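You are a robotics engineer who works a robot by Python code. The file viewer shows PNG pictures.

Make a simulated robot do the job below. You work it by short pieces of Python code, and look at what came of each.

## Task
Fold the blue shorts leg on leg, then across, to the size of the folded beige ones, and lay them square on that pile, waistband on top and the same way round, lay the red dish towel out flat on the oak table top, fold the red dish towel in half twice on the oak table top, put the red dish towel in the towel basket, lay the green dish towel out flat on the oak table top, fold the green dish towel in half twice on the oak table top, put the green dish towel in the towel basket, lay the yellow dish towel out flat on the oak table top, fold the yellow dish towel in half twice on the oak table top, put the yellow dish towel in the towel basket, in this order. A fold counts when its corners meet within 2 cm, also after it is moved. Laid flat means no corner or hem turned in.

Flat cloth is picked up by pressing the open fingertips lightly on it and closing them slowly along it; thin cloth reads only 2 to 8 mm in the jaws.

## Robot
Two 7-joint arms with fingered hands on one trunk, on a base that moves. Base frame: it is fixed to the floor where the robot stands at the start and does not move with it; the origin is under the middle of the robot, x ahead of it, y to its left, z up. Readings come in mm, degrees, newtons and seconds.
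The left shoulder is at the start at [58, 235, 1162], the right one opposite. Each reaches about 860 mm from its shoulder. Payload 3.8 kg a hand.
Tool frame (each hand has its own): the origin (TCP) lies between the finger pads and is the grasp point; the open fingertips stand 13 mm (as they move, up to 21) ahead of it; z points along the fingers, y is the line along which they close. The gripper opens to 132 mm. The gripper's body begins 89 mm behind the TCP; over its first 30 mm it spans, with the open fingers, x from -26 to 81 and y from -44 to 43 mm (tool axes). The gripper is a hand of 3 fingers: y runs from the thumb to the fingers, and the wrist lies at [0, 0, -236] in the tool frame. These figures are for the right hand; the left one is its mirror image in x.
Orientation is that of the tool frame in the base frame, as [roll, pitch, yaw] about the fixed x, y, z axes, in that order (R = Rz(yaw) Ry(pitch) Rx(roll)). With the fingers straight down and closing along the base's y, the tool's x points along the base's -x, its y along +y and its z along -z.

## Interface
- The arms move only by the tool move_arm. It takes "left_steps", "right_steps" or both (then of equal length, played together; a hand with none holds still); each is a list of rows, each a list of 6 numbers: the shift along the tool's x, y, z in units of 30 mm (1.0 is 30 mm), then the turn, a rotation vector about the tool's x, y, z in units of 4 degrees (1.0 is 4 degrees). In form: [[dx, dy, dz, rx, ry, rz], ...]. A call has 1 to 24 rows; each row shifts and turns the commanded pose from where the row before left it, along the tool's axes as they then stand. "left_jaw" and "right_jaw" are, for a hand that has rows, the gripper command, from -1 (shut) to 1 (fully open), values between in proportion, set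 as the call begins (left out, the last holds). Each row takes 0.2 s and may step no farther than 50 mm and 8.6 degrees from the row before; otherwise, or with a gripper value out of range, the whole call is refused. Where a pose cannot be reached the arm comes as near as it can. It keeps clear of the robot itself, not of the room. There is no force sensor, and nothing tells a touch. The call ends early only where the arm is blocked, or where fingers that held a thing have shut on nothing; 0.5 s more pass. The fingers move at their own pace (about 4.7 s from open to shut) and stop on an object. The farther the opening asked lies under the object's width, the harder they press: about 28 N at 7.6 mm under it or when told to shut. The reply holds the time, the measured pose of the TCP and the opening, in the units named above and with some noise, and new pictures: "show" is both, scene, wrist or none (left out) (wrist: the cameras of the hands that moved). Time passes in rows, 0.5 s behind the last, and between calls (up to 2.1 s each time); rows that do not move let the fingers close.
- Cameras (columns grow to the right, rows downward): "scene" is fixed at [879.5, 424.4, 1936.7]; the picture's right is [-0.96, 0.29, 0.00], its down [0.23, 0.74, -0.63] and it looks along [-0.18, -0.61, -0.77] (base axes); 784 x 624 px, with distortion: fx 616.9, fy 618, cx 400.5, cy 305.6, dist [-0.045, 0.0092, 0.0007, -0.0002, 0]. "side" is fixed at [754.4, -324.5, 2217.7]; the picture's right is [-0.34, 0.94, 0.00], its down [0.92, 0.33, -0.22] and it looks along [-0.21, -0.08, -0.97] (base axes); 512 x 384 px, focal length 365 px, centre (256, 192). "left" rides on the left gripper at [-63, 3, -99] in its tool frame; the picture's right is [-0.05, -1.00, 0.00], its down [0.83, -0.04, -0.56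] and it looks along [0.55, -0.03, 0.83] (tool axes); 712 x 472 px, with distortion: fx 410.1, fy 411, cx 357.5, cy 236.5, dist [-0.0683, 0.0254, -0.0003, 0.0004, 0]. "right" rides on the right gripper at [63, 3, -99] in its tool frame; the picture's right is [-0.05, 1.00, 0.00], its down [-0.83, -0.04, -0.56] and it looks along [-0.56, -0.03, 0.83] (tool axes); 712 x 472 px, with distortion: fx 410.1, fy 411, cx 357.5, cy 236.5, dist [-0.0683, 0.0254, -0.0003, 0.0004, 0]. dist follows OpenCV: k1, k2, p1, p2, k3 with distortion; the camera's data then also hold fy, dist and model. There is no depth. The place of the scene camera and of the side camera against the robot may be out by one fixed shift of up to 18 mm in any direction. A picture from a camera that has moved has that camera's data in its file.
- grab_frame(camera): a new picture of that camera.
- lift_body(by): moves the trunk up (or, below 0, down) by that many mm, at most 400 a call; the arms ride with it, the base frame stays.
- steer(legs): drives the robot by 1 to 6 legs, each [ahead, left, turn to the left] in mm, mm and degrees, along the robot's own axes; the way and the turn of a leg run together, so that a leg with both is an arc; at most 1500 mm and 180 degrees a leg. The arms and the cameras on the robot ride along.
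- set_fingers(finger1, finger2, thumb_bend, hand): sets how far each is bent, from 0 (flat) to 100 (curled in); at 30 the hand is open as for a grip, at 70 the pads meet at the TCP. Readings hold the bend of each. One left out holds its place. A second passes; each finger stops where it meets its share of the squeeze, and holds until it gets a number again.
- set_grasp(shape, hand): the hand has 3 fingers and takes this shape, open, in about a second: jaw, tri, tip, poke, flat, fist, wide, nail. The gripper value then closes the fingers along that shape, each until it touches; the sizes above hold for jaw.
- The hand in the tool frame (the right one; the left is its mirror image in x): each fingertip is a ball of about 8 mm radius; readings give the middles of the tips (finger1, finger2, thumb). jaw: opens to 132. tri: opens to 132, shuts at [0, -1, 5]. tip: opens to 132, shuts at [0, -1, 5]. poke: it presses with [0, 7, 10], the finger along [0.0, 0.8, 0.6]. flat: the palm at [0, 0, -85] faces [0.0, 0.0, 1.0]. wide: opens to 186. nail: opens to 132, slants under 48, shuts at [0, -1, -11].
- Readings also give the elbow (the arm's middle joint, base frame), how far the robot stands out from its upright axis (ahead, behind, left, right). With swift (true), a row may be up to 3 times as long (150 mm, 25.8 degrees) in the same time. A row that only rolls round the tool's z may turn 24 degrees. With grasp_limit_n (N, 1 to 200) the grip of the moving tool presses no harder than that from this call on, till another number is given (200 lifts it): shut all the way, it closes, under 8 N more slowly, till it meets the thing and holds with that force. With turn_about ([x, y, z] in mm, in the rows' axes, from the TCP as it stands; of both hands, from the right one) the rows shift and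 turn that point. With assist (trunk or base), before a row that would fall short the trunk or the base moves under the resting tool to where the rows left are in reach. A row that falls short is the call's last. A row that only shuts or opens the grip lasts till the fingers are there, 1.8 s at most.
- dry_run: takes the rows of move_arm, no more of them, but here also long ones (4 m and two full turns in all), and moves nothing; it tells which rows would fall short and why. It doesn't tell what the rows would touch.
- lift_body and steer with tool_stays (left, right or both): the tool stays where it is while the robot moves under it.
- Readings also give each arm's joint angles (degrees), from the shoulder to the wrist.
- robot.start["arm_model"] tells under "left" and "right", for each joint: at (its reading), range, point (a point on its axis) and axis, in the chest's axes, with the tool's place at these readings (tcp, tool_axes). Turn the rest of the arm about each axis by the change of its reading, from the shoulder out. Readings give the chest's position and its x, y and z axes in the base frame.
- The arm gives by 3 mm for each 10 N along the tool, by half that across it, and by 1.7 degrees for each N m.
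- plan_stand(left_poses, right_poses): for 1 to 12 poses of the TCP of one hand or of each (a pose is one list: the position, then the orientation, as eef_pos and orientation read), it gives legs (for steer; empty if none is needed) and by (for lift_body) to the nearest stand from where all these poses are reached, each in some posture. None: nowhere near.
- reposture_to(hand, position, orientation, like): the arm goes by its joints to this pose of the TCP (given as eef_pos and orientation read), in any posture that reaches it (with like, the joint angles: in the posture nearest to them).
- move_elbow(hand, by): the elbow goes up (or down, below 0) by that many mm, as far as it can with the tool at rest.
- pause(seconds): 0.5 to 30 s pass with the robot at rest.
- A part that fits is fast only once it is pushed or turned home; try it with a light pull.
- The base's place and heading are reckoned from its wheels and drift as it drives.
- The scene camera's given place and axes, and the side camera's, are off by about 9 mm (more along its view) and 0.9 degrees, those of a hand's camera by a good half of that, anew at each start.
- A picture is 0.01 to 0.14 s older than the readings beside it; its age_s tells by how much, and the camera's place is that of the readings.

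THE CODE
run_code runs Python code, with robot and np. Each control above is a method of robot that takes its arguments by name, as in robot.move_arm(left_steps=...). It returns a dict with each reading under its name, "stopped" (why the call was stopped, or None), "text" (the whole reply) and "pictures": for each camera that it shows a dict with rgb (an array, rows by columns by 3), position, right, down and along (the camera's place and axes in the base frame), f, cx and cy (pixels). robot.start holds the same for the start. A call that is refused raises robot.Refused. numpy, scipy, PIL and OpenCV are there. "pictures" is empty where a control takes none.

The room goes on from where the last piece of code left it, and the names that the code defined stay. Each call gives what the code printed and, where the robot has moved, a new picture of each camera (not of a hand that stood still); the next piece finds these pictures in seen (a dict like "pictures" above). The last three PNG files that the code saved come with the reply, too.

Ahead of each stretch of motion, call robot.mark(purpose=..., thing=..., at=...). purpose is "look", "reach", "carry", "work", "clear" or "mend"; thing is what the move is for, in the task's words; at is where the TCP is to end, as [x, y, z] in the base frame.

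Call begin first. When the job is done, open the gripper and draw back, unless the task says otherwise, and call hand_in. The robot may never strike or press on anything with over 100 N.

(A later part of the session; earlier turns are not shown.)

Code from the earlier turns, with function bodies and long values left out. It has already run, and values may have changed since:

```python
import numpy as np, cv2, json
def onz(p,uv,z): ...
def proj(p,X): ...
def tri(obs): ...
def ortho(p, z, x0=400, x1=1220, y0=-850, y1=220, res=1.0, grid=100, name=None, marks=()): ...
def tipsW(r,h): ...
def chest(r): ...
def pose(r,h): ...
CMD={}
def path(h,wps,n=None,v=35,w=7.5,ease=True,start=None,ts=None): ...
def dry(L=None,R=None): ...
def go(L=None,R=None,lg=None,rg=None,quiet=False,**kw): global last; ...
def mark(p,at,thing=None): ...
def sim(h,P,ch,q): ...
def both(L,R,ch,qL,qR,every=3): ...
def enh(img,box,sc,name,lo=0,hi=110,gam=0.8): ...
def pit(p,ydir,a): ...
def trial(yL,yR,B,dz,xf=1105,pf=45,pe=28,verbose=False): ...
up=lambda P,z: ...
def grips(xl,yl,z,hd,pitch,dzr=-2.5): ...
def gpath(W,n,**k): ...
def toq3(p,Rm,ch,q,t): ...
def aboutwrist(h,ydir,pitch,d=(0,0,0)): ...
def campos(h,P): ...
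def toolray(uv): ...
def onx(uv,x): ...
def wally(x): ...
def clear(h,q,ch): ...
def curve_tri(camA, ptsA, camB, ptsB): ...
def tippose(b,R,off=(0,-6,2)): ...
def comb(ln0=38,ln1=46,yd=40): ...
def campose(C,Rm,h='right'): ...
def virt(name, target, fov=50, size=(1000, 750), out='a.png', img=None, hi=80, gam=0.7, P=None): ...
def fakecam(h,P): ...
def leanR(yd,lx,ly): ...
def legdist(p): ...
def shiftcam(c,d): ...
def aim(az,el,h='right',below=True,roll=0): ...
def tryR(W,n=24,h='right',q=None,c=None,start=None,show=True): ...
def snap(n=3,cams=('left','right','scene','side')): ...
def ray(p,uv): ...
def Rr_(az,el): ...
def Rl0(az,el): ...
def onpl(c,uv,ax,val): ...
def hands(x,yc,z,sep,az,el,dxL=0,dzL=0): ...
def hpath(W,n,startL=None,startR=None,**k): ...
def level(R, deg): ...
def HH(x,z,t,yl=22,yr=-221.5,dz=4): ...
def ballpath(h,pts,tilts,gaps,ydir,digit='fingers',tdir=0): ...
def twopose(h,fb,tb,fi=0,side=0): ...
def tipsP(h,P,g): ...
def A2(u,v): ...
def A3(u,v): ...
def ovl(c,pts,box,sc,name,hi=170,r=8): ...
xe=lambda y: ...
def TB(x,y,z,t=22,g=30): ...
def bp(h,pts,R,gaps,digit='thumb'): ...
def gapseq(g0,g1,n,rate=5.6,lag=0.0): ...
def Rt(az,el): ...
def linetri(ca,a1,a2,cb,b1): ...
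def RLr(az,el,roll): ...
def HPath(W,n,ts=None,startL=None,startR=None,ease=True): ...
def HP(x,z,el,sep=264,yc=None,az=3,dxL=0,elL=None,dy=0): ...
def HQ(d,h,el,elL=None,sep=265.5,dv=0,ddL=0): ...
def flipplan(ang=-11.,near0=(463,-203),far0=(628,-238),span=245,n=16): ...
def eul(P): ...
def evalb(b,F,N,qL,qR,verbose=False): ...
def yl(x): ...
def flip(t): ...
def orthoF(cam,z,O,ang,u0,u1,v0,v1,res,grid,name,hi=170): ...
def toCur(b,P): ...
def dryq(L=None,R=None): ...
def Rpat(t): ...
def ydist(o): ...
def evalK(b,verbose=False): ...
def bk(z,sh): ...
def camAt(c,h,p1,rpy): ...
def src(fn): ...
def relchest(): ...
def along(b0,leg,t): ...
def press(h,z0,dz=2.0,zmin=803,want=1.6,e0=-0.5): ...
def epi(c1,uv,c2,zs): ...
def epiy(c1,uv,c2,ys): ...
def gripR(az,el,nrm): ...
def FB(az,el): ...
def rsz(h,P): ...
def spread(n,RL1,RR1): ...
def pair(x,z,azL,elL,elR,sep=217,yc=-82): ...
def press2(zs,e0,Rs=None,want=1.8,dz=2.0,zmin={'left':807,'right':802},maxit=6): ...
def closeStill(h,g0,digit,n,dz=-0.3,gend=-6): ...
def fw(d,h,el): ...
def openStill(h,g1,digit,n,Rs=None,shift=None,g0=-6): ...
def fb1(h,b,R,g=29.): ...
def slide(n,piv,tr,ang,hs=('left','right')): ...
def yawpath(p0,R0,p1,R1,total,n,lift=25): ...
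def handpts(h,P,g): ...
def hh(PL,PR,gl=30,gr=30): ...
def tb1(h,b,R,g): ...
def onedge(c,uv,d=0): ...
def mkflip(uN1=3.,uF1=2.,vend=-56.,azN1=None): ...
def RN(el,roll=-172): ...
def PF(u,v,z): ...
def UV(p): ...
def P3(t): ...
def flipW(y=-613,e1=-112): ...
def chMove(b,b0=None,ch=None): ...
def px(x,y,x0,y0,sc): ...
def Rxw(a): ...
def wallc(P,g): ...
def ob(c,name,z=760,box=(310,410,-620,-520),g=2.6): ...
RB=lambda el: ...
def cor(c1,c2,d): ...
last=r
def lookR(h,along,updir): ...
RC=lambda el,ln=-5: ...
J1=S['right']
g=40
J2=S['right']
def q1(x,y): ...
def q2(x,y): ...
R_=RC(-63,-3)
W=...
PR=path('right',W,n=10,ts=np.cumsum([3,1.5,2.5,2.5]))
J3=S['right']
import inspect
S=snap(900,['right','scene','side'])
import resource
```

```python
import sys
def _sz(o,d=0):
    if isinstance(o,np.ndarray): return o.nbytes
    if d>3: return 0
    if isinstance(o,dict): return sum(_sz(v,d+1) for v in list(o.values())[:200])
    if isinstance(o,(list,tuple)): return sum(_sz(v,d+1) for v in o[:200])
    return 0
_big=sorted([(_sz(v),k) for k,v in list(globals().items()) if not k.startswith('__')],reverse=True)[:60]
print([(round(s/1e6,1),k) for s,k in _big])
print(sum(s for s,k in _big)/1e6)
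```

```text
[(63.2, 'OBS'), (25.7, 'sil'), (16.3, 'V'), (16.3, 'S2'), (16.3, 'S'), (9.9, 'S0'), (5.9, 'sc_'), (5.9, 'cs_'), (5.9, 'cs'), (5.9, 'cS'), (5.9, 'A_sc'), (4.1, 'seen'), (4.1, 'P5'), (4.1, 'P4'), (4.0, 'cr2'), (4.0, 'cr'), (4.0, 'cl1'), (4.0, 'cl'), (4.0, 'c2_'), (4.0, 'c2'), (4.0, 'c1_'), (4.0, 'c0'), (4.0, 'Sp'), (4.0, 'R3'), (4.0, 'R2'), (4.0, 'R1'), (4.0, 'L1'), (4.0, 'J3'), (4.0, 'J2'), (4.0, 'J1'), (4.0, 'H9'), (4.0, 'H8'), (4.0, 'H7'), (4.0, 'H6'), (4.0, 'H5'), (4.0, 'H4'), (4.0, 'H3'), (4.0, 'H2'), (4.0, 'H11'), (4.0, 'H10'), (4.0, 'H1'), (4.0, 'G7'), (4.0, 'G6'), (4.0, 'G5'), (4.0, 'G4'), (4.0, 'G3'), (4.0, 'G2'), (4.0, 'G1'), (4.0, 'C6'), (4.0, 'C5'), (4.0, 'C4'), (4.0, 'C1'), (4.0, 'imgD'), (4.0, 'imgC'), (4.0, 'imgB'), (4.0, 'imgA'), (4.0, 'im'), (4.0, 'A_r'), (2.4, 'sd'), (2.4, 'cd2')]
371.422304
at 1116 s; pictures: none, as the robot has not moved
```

```python
import types, gc
_used=set()
def _names(c):
    s=set(c.co_names)
    for k in c.co_consts:
        if isinstance(k,types.CodeType): s|=_names(k)
    return s
for _k,_v in list(globals().items()):
    if isinstance(_v,types.FunctionType) and _v.__globals__ is globals(): _used|=_names(_v.__code__)
_keep={'seen','last','J1','J2','J3','robot'}
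_del=[k for s,k in sorted([(_sz(v),k) for k,v in list(globals().items()) if not k.startswith('_')],reverse=True) if s>0.5e6 and k not in _keep]
print('used by helpers:',[k for k in _del if k in _used])
for k in _del:
    if k not in _used: del globals()[k]
gc.collect()
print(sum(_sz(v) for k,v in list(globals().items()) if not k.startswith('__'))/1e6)
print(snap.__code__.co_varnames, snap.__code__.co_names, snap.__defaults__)
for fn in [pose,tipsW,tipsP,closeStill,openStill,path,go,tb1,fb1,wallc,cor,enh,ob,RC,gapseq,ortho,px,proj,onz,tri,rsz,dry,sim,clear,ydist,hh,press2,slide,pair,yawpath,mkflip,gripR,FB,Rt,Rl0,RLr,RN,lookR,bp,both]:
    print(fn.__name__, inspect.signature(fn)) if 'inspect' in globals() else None
import inspect
```

```text
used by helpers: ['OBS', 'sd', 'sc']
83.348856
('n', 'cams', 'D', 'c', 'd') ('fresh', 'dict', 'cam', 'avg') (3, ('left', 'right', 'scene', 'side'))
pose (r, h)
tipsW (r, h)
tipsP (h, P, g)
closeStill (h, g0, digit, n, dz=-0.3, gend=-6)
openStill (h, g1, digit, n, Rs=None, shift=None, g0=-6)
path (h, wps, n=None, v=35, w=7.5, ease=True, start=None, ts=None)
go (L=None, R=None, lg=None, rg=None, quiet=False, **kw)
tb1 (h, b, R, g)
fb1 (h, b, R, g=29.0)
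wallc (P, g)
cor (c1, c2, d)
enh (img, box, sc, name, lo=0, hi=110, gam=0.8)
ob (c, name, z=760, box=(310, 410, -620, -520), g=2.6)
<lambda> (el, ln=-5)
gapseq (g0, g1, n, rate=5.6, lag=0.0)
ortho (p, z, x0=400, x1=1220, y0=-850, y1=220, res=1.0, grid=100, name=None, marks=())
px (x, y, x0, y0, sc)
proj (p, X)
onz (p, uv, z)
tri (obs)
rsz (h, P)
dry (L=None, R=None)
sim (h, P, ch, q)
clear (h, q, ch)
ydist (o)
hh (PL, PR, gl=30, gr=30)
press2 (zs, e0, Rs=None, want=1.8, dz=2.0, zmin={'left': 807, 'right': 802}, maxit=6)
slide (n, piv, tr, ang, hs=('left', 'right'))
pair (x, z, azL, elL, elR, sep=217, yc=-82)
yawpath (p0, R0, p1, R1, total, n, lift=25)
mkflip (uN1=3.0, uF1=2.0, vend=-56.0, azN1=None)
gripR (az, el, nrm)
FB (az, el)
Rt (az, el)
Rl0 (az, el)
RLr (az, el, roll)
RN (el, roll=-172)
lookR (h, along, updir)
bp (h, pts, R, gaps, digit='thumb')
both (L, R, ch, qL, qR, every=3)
at 1116 s; pictures: none, as the robot has not moved
```

```python
S=snap(4,('right','scene','side'))
J4=S['right']
enh(J4['rgb'],(0,0,712,472),1.6,'a.png',hi=200,gam=0.8)
print(pose(last,'right'))
print(tipsW(last,'right'))
for k in ('scene','side'):
    c=S[k]; u=proj(c,np.array([280,-620,760.])); print(k,u)
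u=proj(S['scene'],np.array([280,-620,760.])).ravel()
enh(S['scene']['rgb'],(int(u[0])-90,int(u[1])-70,int(u[0])+90,int(u[1])+70),5,'b.png',hi=220)
u=proj(S['side'],np.array([280,-620,760.])).ravel()
enh(S['side']['rgb'],(int(u[0])-70,int(u[1])-60,int(u[0])+70,int(u[1])+60),6,'c.png',hi=220)
```

```text
(array([ 322.2, -623.8,  783.2]), array([[ 0.1,  0.9,  0.5],
       [ 1. , -0. , -0.1],
       [-0. ,  0.5, -0.9]]))
[[ 349.8 -613.   790.7]
 [ 348.6 -635.9  792.2]
 [ 298.2 -622.8  766.6]]
scene [501.7 239.2]
side [227.6 138.9]
at 1116 s; pictures: a.png, b.png, c.png
```

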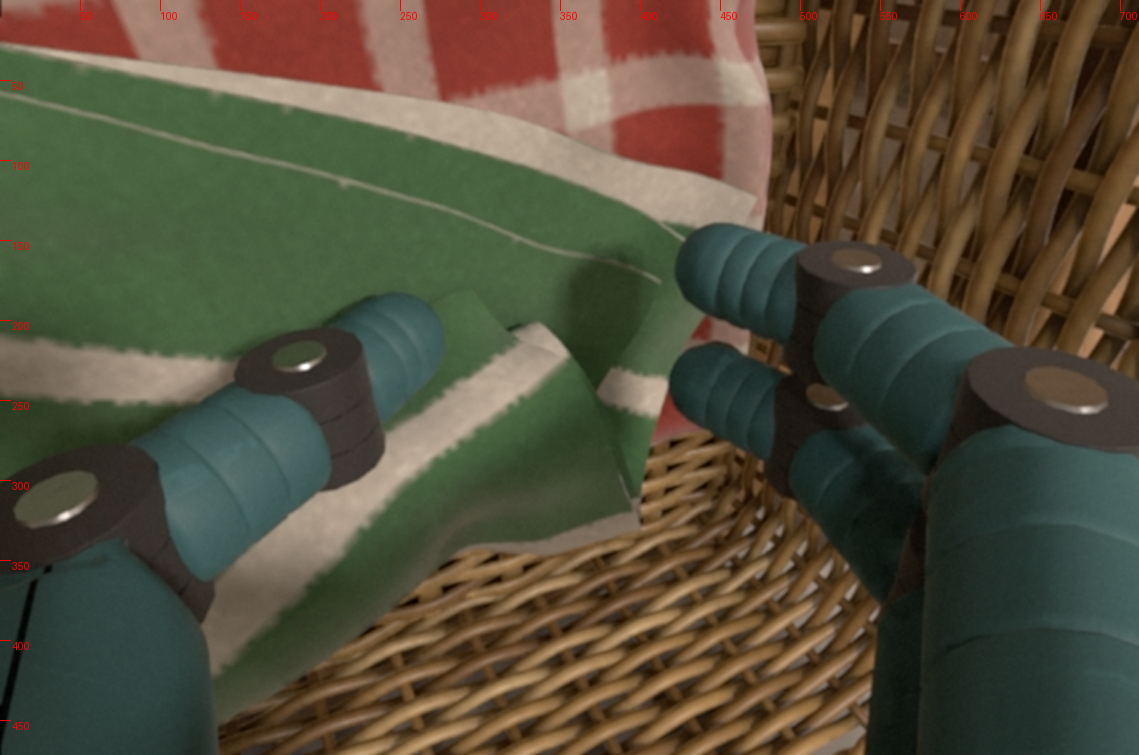

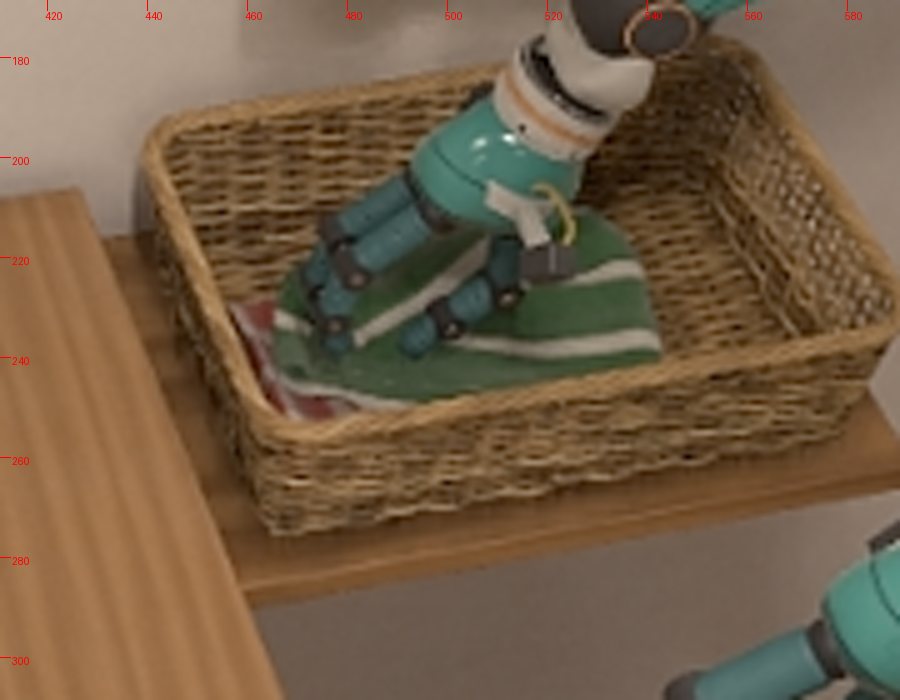

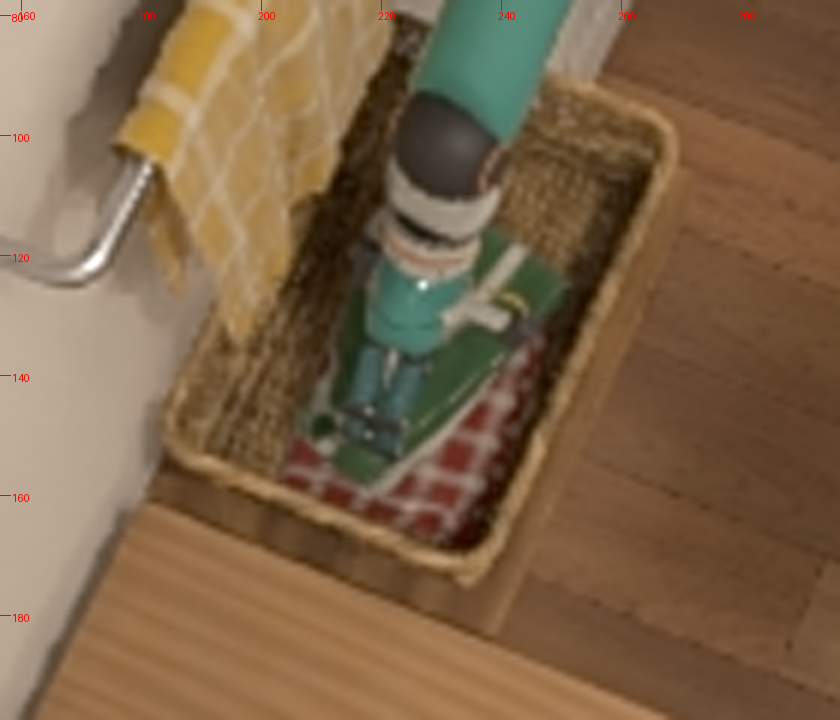

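```python
for n,c in (('J1',J1),('J2',J2),('J3',J3),('J4',J4)): print(n,np.round(c['position'],1))
enh(J1['rgb'],(200,60,520,400),3,'a.png',hi=170)
enh(J2['rgb'],(200,60,520,400),3,'b.png',hi=170)
enh(J4['rgb'],(200,60,520,400),3,'c.png',hi=170)
```

```text
J1 [ 285.  -539.6  966.8]
J2 [ 243.  -547.2  905.2]
J3 [ 287.6 -559.1  869.1]
J4 [ 287.6 -559.1  869.1]
at 1116 s; pictures: a.png, b.png, c.png
```

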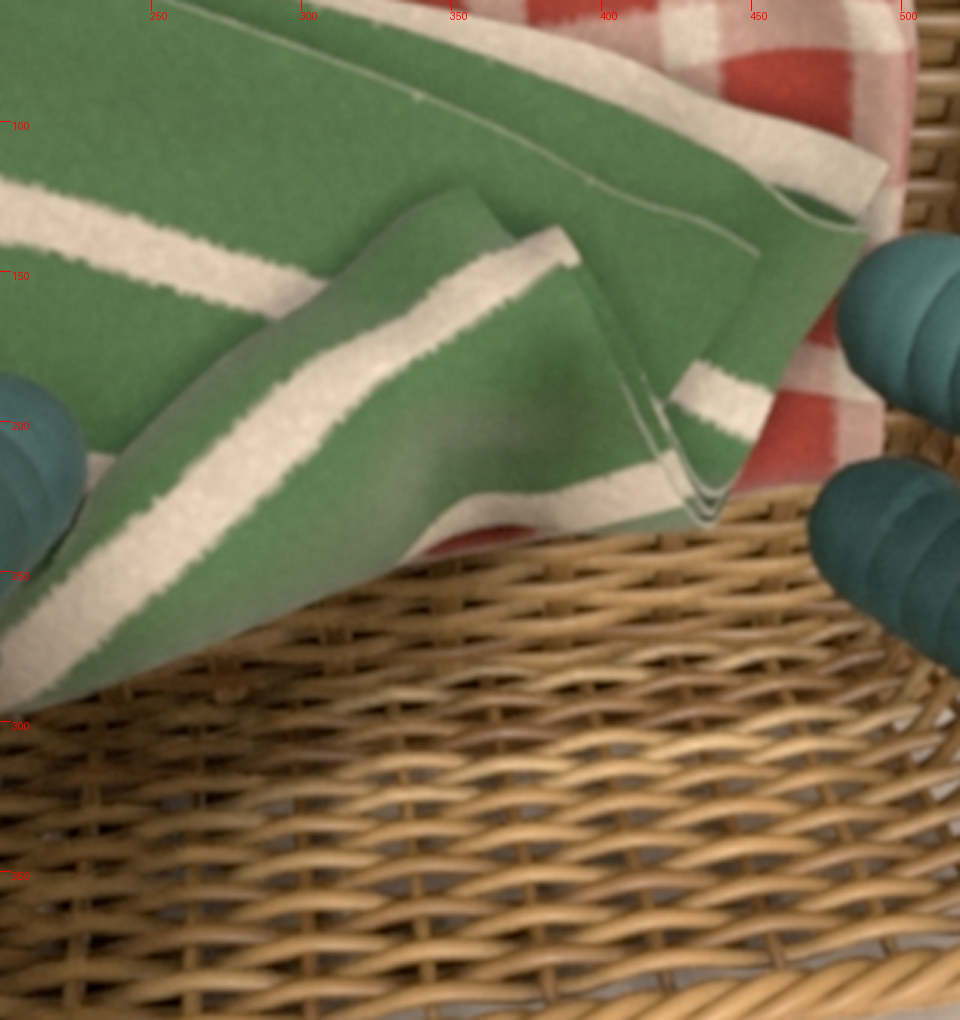

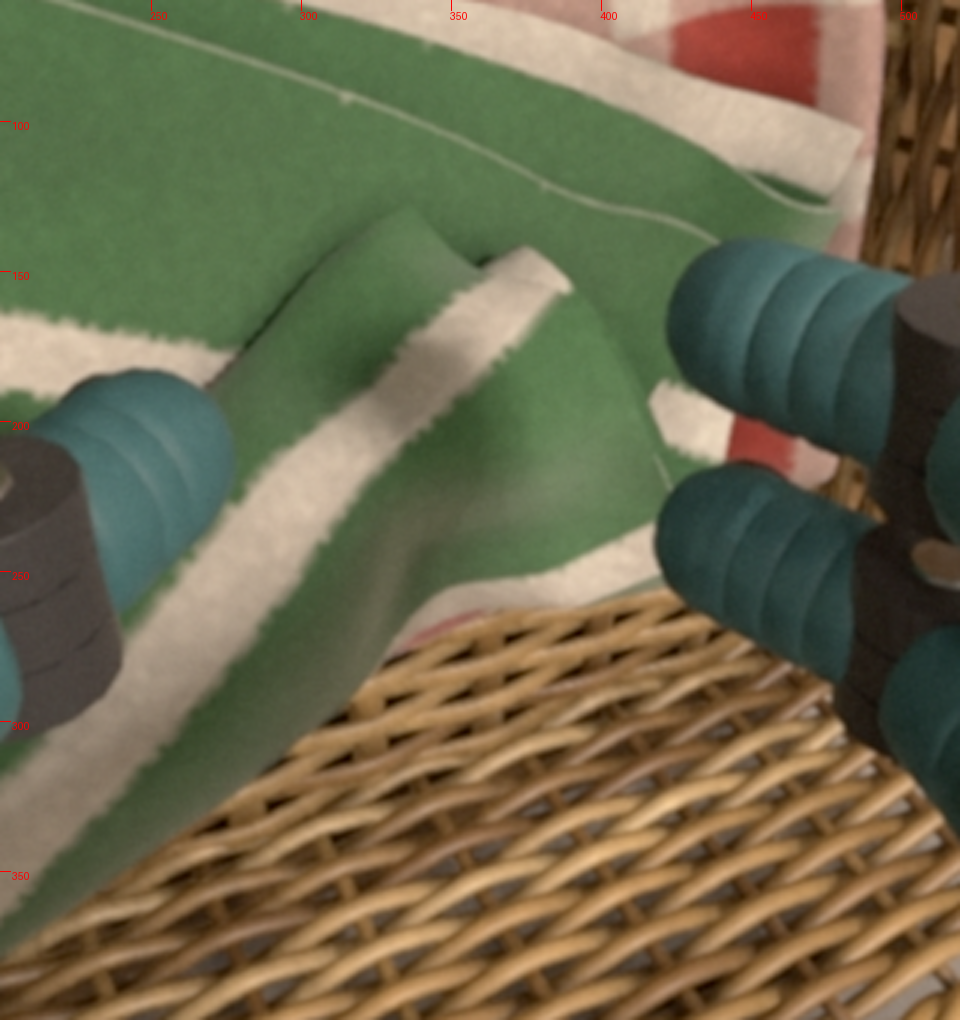

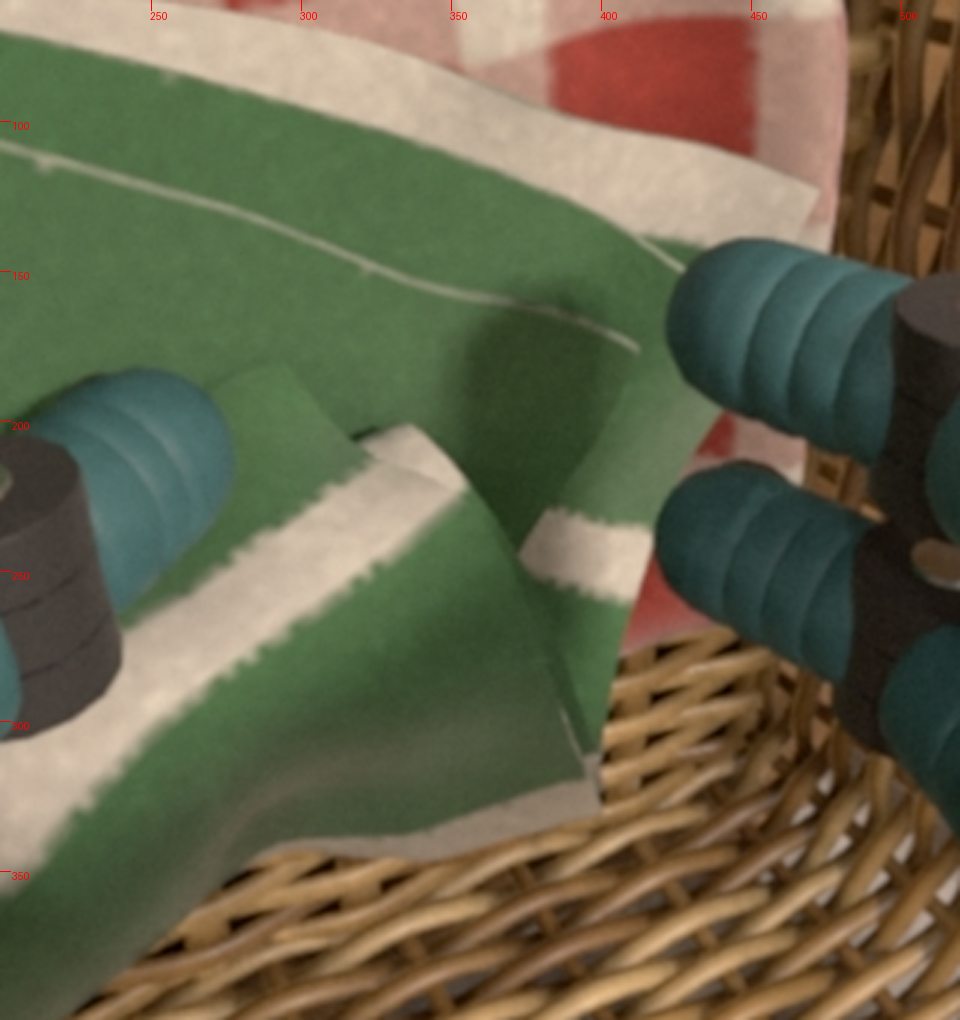

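```python
_pp=lambda x,y:(200+x/3,60+y/3)
pts={'Acorner':((760,255),None,(638,350)),'knot':((590,180),(545,185),(368,268)),'knot2':((418,97),(347,97),(46,163)),
 'stripetip':((557,226),(524,246),(408,423)),'stripe2':((580,263),(572,290),(467,488)),'greentip':((470,186),(410,205),(288,364)),
 'Bstripe':((700,360),(662,380),(548,508)),'Dcorner':((888,163),(862,130),(818,189)),'hemstripe':((678,450),(655,522),(583,778))}
for k,v in pts.items():
    o=[(c,_pp(*u)) for c,u in zip((J1,J2,J4),v) if u is not None]
    X,res=tri(o); print(k,np.round(X,1),np.round(res,1))
print(np.round(last['right_joint angles'],0))
```

```text
Acorner [ 354.6 -626.5  766.6] [1. 1.]
knot [ 326.4 -612.4  758.2] [1.6 1.  0.7]
knot2 [ 298.1 -594.3  758.4] [1.6 0.6 1. ]
stripetip [ 316.2 -613.   779.6] [2.7 5.1 6. ]
stripe2 [ 317.8 -615.9  788.3] [2.4 5.  5.4]
greentip [ 305.  -606.7  773.8] [2.9 6.4 8.4]
Bstripe [ 345.5 -649.4  760.4] [1.5 1.1 0.4]
Dcorner [ 377.8 -613.5  766.2] [1.4 0.9 0.7]
hemstripe [ 327.9 -650.3  794.1] [5.9 5.9 4.5]
[  83.   88. -100.   91.  102.  -25.  -11.]
at 1116 s; pictures: none, as the robot has not moved
```

```python
for k in ('stripetip','stripe2','greentip','hemstripe'):
    v=pts[k]
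    X,res=tri([(J1,_pp(*v[0])),(J2,_pp(*v[1]))])
    print(k,'J1J2',np.round(X,1),np.round(res,1),'J4:',[np.round(onz(J4,_pp(*v[2]),z),0).tolist() for z in (X[2],X[2]+6)])
print('edge mid',[np.round(onz(J4,_pp(522,565),z),0).tolist() for z in (768,775)])
p0,R0=CMD['right']
print(np.round(tipsP('right',(p0,R0),40),1))
print(wallc((p0,R0),40))
ob(J4,'a.png',z=770,box=(240,410,-720,-570),g=1.6)
```

```text
stripetip J1J2 [ 319.1 -617.4  763.9] [1.2 1.2] J4: [[327.0, -629.0, 764.0], [325.0, -625.0, 770.0]]
stripe2 J1J2 [ 321.  -620.8  773.5] [1.2 1.2] J4: [[329.0, -633.0, 774.0], [326.0, -628.0, 780.0]]
greentip J1J2 [ 305.4 -610.3  757.2] [1. 1.] J4: [[317.0, -622.0, 757.0], [315.0, -619.0, 763.0]]
hemstripe J1J2 [ 336.3 -662.9  773.6] [4. 4.] J4: [[342.0, -685.0, 774.0], [339.0, -677.0, 780.0]]
edge mid [[337.0, -650.0, 768.0], [334.0, -644.0, 775.0]]
[[ 350.6 -614.3  792.2]
 [ 349.3 -638.3  793.5]
 [ 299.5 -625.   767.5]]
{'tb': (92, 86, 760), 'tD': (115, 84, 764), 'tP': (142, 84, 783), 'fbo': (44, 77, 784), 'fDo': (36, 77, 806), 'fPo': (38, 79, 838), 'fbi': (45, 101, 786), 'fDi': (37, 102, 807), 'fPi': (39, 103, 839), 'cam': (106, 23, 850)}
at 1116 s; pictures: a.png
```

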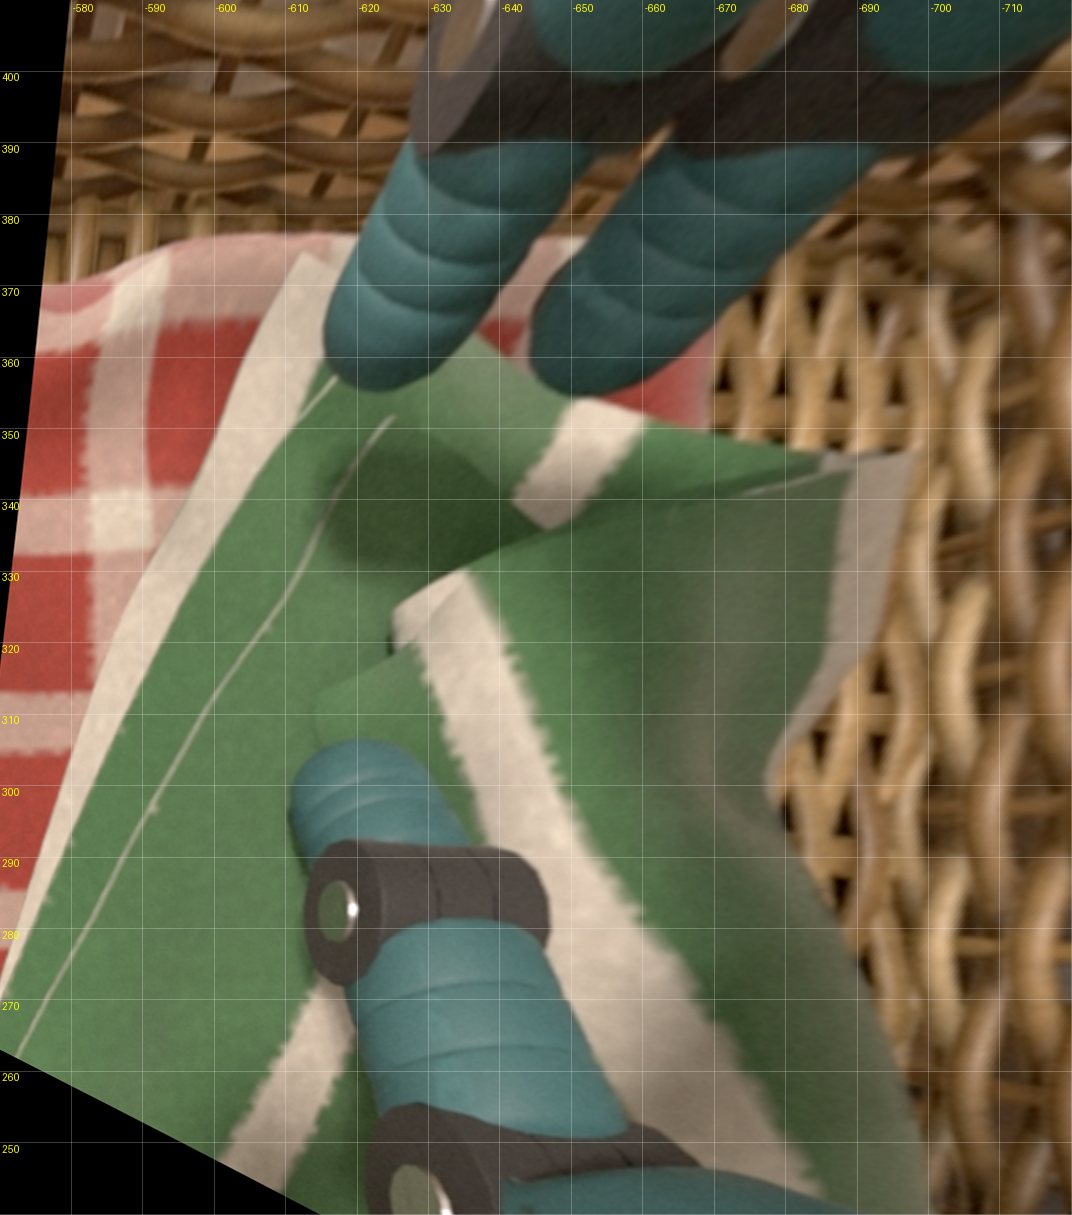

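```python
TH='green dish towel'
bT=np.array([299.5,-625,767.5])
def RQ(az,el,ln): return Rxw(ln)@Rt(az,el)
P1=[]
for t in np.linspace(0,1,5)[1:]:
    s=t*t*(3-2*t)
    R=RQ(-3-10*s,-63-17*s,-3); P1.append((tb1('right',bT+np.array([0,-2*s,0]),R,40),R))
print(type(tb1('right',bT,R,40)), np.round(tipsP('right',P1[-1],40),1) if not isinstance(P1[-1][0],tuple) else P1[-1])
```

```text
<class 'tuple'> ((array([ 325.9, -632.6,  777.3]), array([[ 0.2,  1. ,  0.2],
       [ 1. , -0.2, -0.1],
       [-0.1,  0.2, -1. ]])), array([[ 0.2,  1. ,  0.2],
       [ 1. , -0.2, -0.1],
       [-0.1,  0.2, -1. ]]))
at 1116 s; pictures: none, as the robot has not moved
```

```python
P1=[]
for t in np.linspace(0,1,5)[1:]:
    s=t*t*(3-2*t)
    R=RQ(-3-10*s,-63-17*s,-3); P1.append(tb1('right',bT+np.array([0,-2*s,0]),R,40))
print(np.round(tipsP('right',P1[-1],40),1), rsz('right',P1))
ch=chest(last); o=sim('right',P1,ch,np.array(last['right_joint angles']))
print(type(o),len(o)); print(o[-1]); print(ydist(o[-1]))
print(wallc(P1[-1],40))
```

```text
[[ 356.  -627.2  777.1]
 [ 350.6 -650.6  778.3]
 [ 299.  -626.9  767.6]] ([2, 4, 4, 2], [3.1, 6.8, 6.8, 3.1])
<class 'list'> 4
(0.12858042693979063, array([  90.3,   78.4, -102.9,   81. ,   99.4,  -45.4,    4.1]), array([  46. , -532.9, 1170. ]), array([ 285.8, -611. , 1009.2]), array([ 325.9, -632.6,  777.3]))
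30.965830059356335
{'tb': (93, 88, 760), 'tD': (112, 83, 771), 'tP': (132, 80, 796), 'fbo': (37, 88, 769), 'fDo': (22, 90, 787), 'fPo': (15, 94, 818), 'fbi': (42, 111, 770), 'fDi': (28, 114, 789), 'fPi': (20, 118, 819), 'cam': (65, 28, 852)}
at 1116 s; pictures: none, as the robot has not moved
```

```python
mark('mend',P1[-1][0])
r=go(R=P1)
print(np.round(tipsW(last,'right'),1))
K1=snap(3,('right',))['right']
enh(K1['rgb'],(120,60,600,400),2.4,'a.png',hi=170)
```

```text
t 1117.4 stopped None base [61.9, 21.6, -28.9] chest [76.6, 15.9, 1145.5] trunk [-441.0, 40.0]
  left [434.5, -125.3, 1049.7] [-142.8, -5.6, -96.5] gap 14.4 q [133.  44. -85. 132. -97.  95. 140.] el [ 496.  112. 1323.]
  right [324.7, -631.3, 776.3] [169.3, 2.7, 76.9] gap 40.2 q [  90.   79. -102.   81.   99.  -46.    4.] el [  44. -533. 1169.]
  err right [-1.2  1.3 -1. ] [ 0.2 -0.1 -0.1] gap 40.2 tipz [775.9 777.4 767.1]
[[ 354.8 -626.2  775.9]
 [ 349.7 -648.5  777.4]
 [ 297.8 -625.   767.1]]
at 1117 s; pictures: scene, right, side, a.png
```

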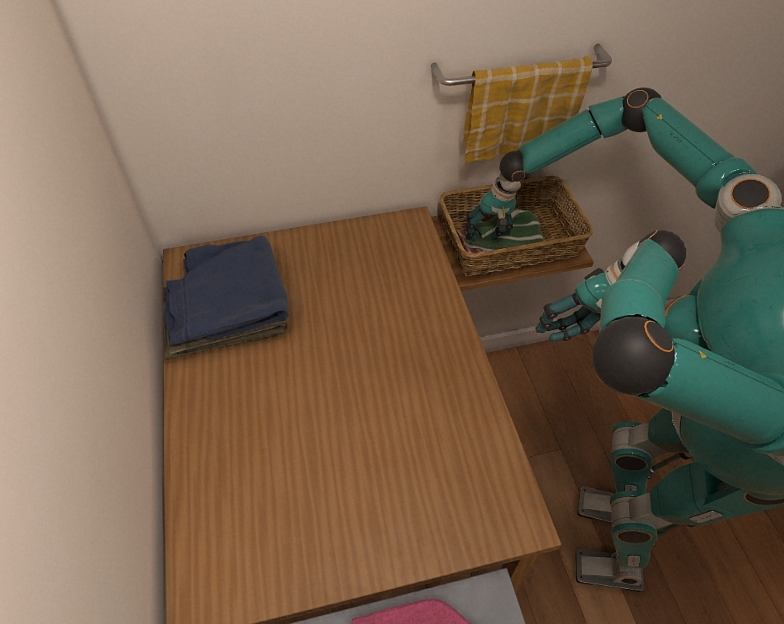

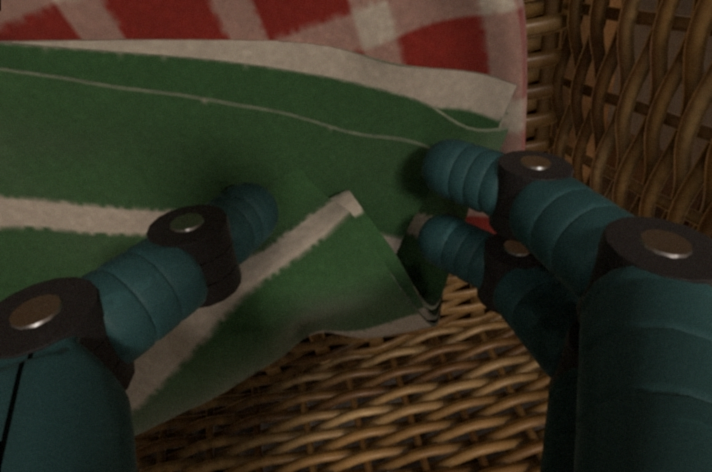

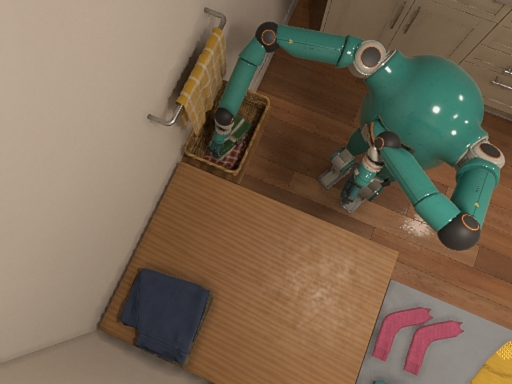

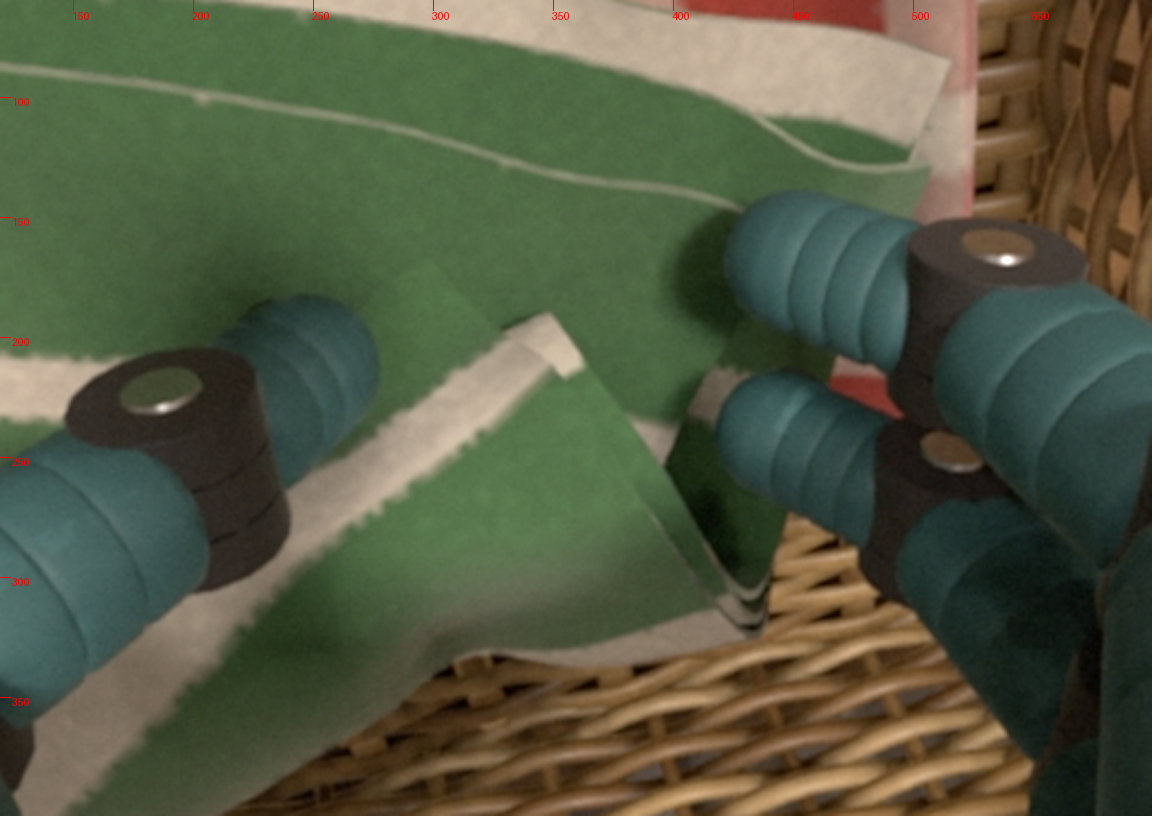

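```python
_k=lambda x,y:(120+x/2.4,60+y/2.4)
print(K1['position'])
for k,a,b in (('stripetip',(408,423),(549,312)),('stripe2',(467,488),(584,365)),('greentip',(288,364),(424,262)),('knot',(368,268),(508,162)),('knot2',(46,163),(203,98)),('outerstripe',(365,450),(517,338)),('D',(818,189),(950,61)),('hemstripe',(583,778),(716,605))):
    X,res=tri([(J4,_pp(*a)),(K1,_k(*b))]); print(k,np.round(X,1),np.round(res,1))
```

```text
[ 327.7 -567.   868.9]
stripetip [ 327.6 -630.5  761.9] [0. 0.]
stripe2 [ 329.6 -633.4  771.9] [0.4 0.4]
greentip [ 315.3 -618.6  762.6] [0.3 0.3]
knot [ 328.3 -614.5  753.5] [1. 1.]
knot2 [ 298.5 -595.   756.4] [0.9 0.9]
outerstripe [ 322.7 -633.2  760.6] [0.2 0.2]
D [ 380.7 -615.   763.2] [0.7 0.7]
hemstripe [ 336.5 -670.5  782.8] [1.3 1.3]
at 1117 s; pictures: none, as the robot has not moved
```

```python
gs=gapseq(40,-6,9); print(np.round(gs,1))
b2=bT+np.array([0,-2,0])
els=[-80.5,-82,-85,-87.5,-89,-89,-89,-89,-89]
P2=[tb1('right',b2,RQ(-13,e,-3),max(g,2)) for e,g in zip(els,gs)]
for p,g in zip(P2,gs): print(np.round(tipsP('right',p,max(g,2)),0).tolist())
ch=chest(last); o=sim('right',P2,ch,np.array(last['right_joint angles'])); print(ydist(o[-1]))
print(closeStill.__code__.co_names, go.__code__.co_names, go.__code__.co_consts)
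```

```text
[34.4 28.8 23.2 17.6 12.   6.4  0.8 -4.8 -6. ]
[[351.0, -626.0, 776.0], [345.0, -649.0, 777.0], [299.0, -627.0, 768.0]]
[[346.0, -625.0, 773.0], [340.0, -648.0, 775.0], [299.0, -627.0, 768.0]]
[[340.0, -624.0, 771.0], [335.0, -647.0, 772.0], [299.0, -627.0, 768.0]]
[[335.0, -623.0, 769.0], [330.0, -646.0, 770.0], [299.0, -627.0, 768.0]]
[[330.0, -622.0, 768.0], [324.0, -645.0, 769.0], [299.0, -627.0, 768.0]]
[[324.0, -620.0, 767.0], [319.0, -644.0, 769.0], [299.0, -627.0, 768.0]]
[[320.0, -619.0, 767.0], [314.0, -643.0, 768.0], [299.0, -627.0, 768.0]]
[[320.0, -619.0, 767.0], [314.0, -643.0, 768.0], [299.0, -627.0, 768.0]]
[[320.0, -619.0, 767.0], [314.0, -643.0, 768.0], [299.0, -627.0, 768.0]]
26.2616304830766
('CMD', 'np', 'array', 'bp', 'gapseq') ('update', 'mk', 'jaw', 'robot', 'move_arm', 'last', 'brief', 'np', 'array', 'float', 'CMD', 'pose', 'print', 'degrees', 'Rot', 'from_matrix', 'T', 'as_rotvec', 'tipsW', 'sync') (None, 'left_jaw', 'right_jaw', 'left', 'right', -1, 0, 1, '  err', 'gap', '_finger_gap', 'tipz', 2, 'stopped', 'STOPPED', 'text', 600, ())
at 1117 s; pictures: none, as the robot has not moved
```

```python
r=go(R=P2,rg=-6)
print(np.round(tipsW(last,'right'),1))
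K2=snap(3,('right',))['right']
enh(K2['rgb'],(120,60,600,400),2.4,'a.png',hi=170)
```

```text
t 1119.7 stopped None base [61.9, 21.5, -28.9] chest [76.4, 15.9, 1145.5] trunk [-441.0, 40.0]
  left [434.4, -125.3, 1049.8] [-142.8, -5.6, -96.5] gap 14.4 q [133.  44. -85. 132. -97.  95. 140.] el [ 496.  112. 1323.]
  right [307.3, -627.9, 771.0] [178.2, 2.9, 76.8] gap 0.0 q [  90.   75. -102.   77.  102.  -55.    2.] el [  62. -531. 1163.]
  err right [-1.2  0.9 -1.4] [-0.  -0.1 -0.2] gap 0.0 tipz [763.3 764.  764.4]
[[ 313.4 -617.   763.3]
 [ 312.3 -641.9  764. ]
 [ 301.8 -626.7  764.4]]
at 1120 s; pictures: scene, right, side, a.png
```

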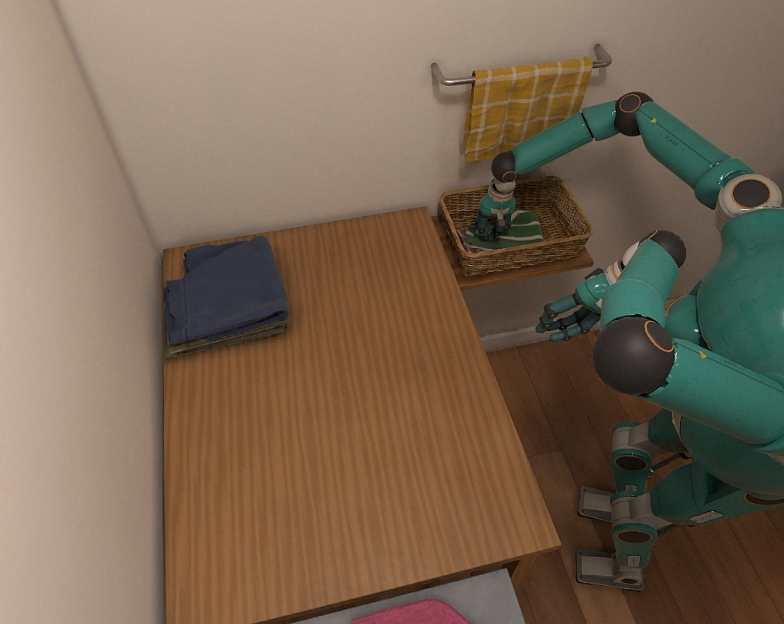

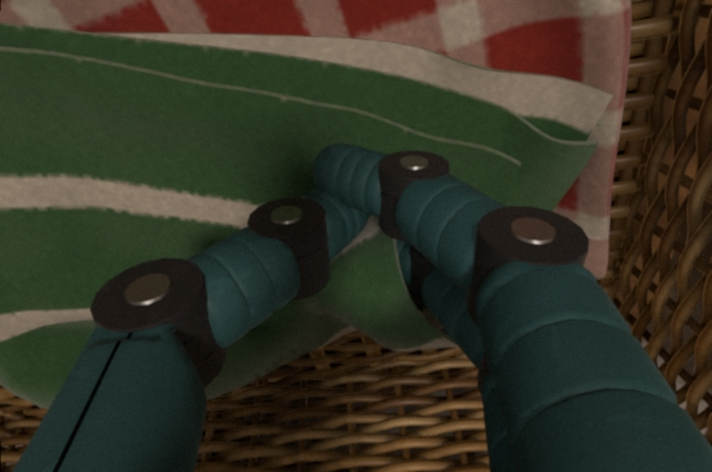

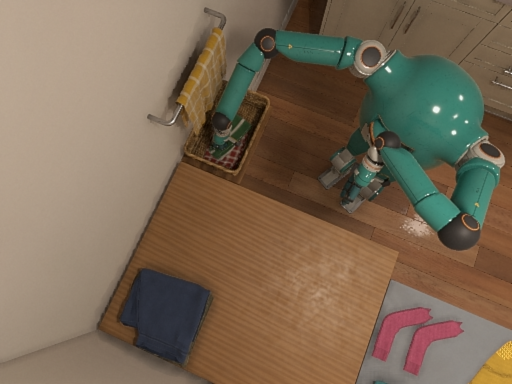

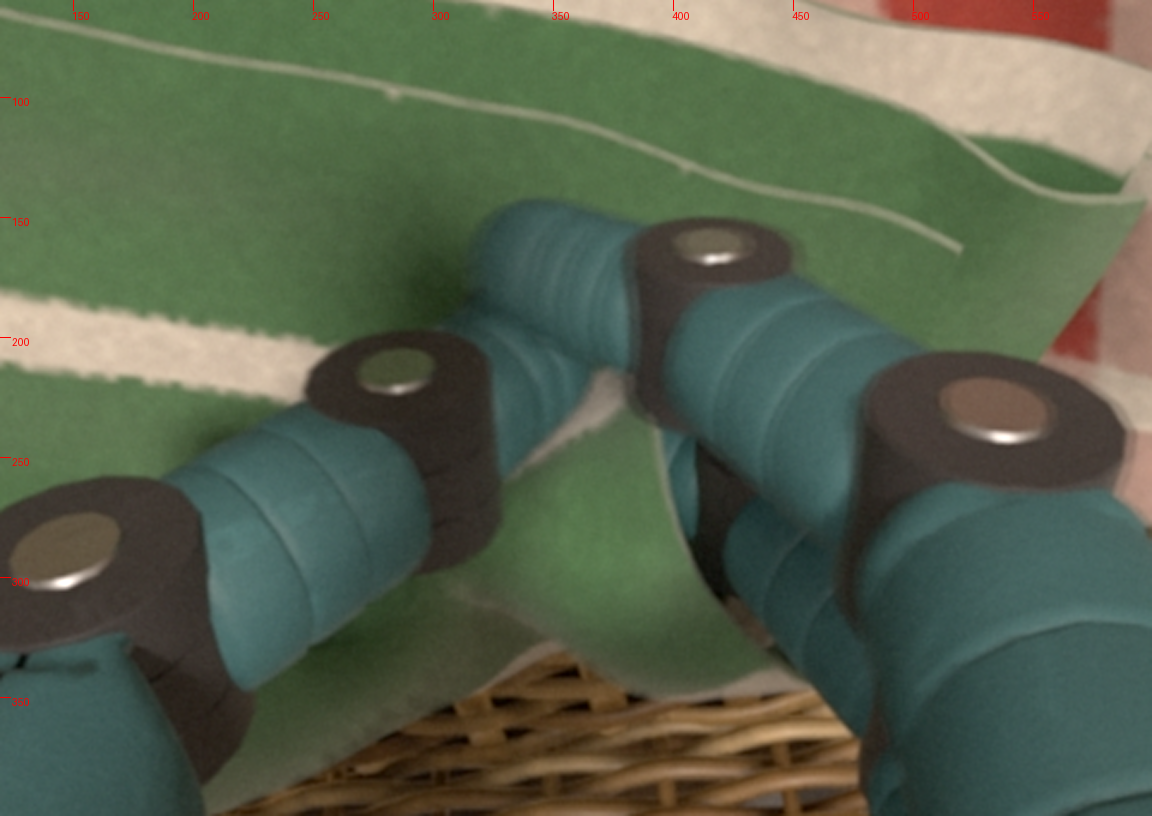

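```python
p0,R0=CMD['right']
P3=path('right',[(p0+np.array([2,-3,20]),R0),(np.array([314,-638,816.]),RQ(-13,-84,-6))],n=5)
mark('mend',P3[-1][0])
ch=chest(last); o=sim('right',P3,ch,np.array(last['right_joint angles'])); print(ydist(o[-1]))
r=go(R=P3)
print(np.round(tipsW(last,'right'),1))
K3=snap(3,('right','scene','side'))
enh(K3['right']['rgb'],(0,0,712,472),1.6,'a.png',hi=170)
enh(K3['scene']['rgb'],(440,180,570,280),7,'b.png',hi=200)
enh(K3['side']['rgb'],(175,90,275,185),8,'c.png',hi=200)
K3=K3['right']
```

```text
26.94575092280624
t 1121.7 stopped None base [61.9, 21.6, -28.9] chest [76.7, 15.7, 1145.1] trunk [-441.0, 40.0]
  left [434.5, -125.3, 1049.7] [-142.8, -5.6, -96.5] gap 14.4 q [133.  44. -85. 132. -97.  95. 140.] el [ 497.  112. 1323.]
  right [312.6, -637.3, 814.9] [172.8, 5.4, 76.8] gap 0.0 q [  95.   81. -103.   84.   97.  -53.    6.] el [  37. -532. 1191.]
  err right [-1.4  0.7 -1.1] [ 0.5  0.  -0.1] gap 0.0 tipz [809.1 810.  810.3]
[[ 314.  -625.8  809.1]
 [ 317.9 -651.5  810. ]
 [ 310.2 -637.7  810.3]]
at 1122 s; pictures: scene, right, side, a.png, b.png, c.png
```

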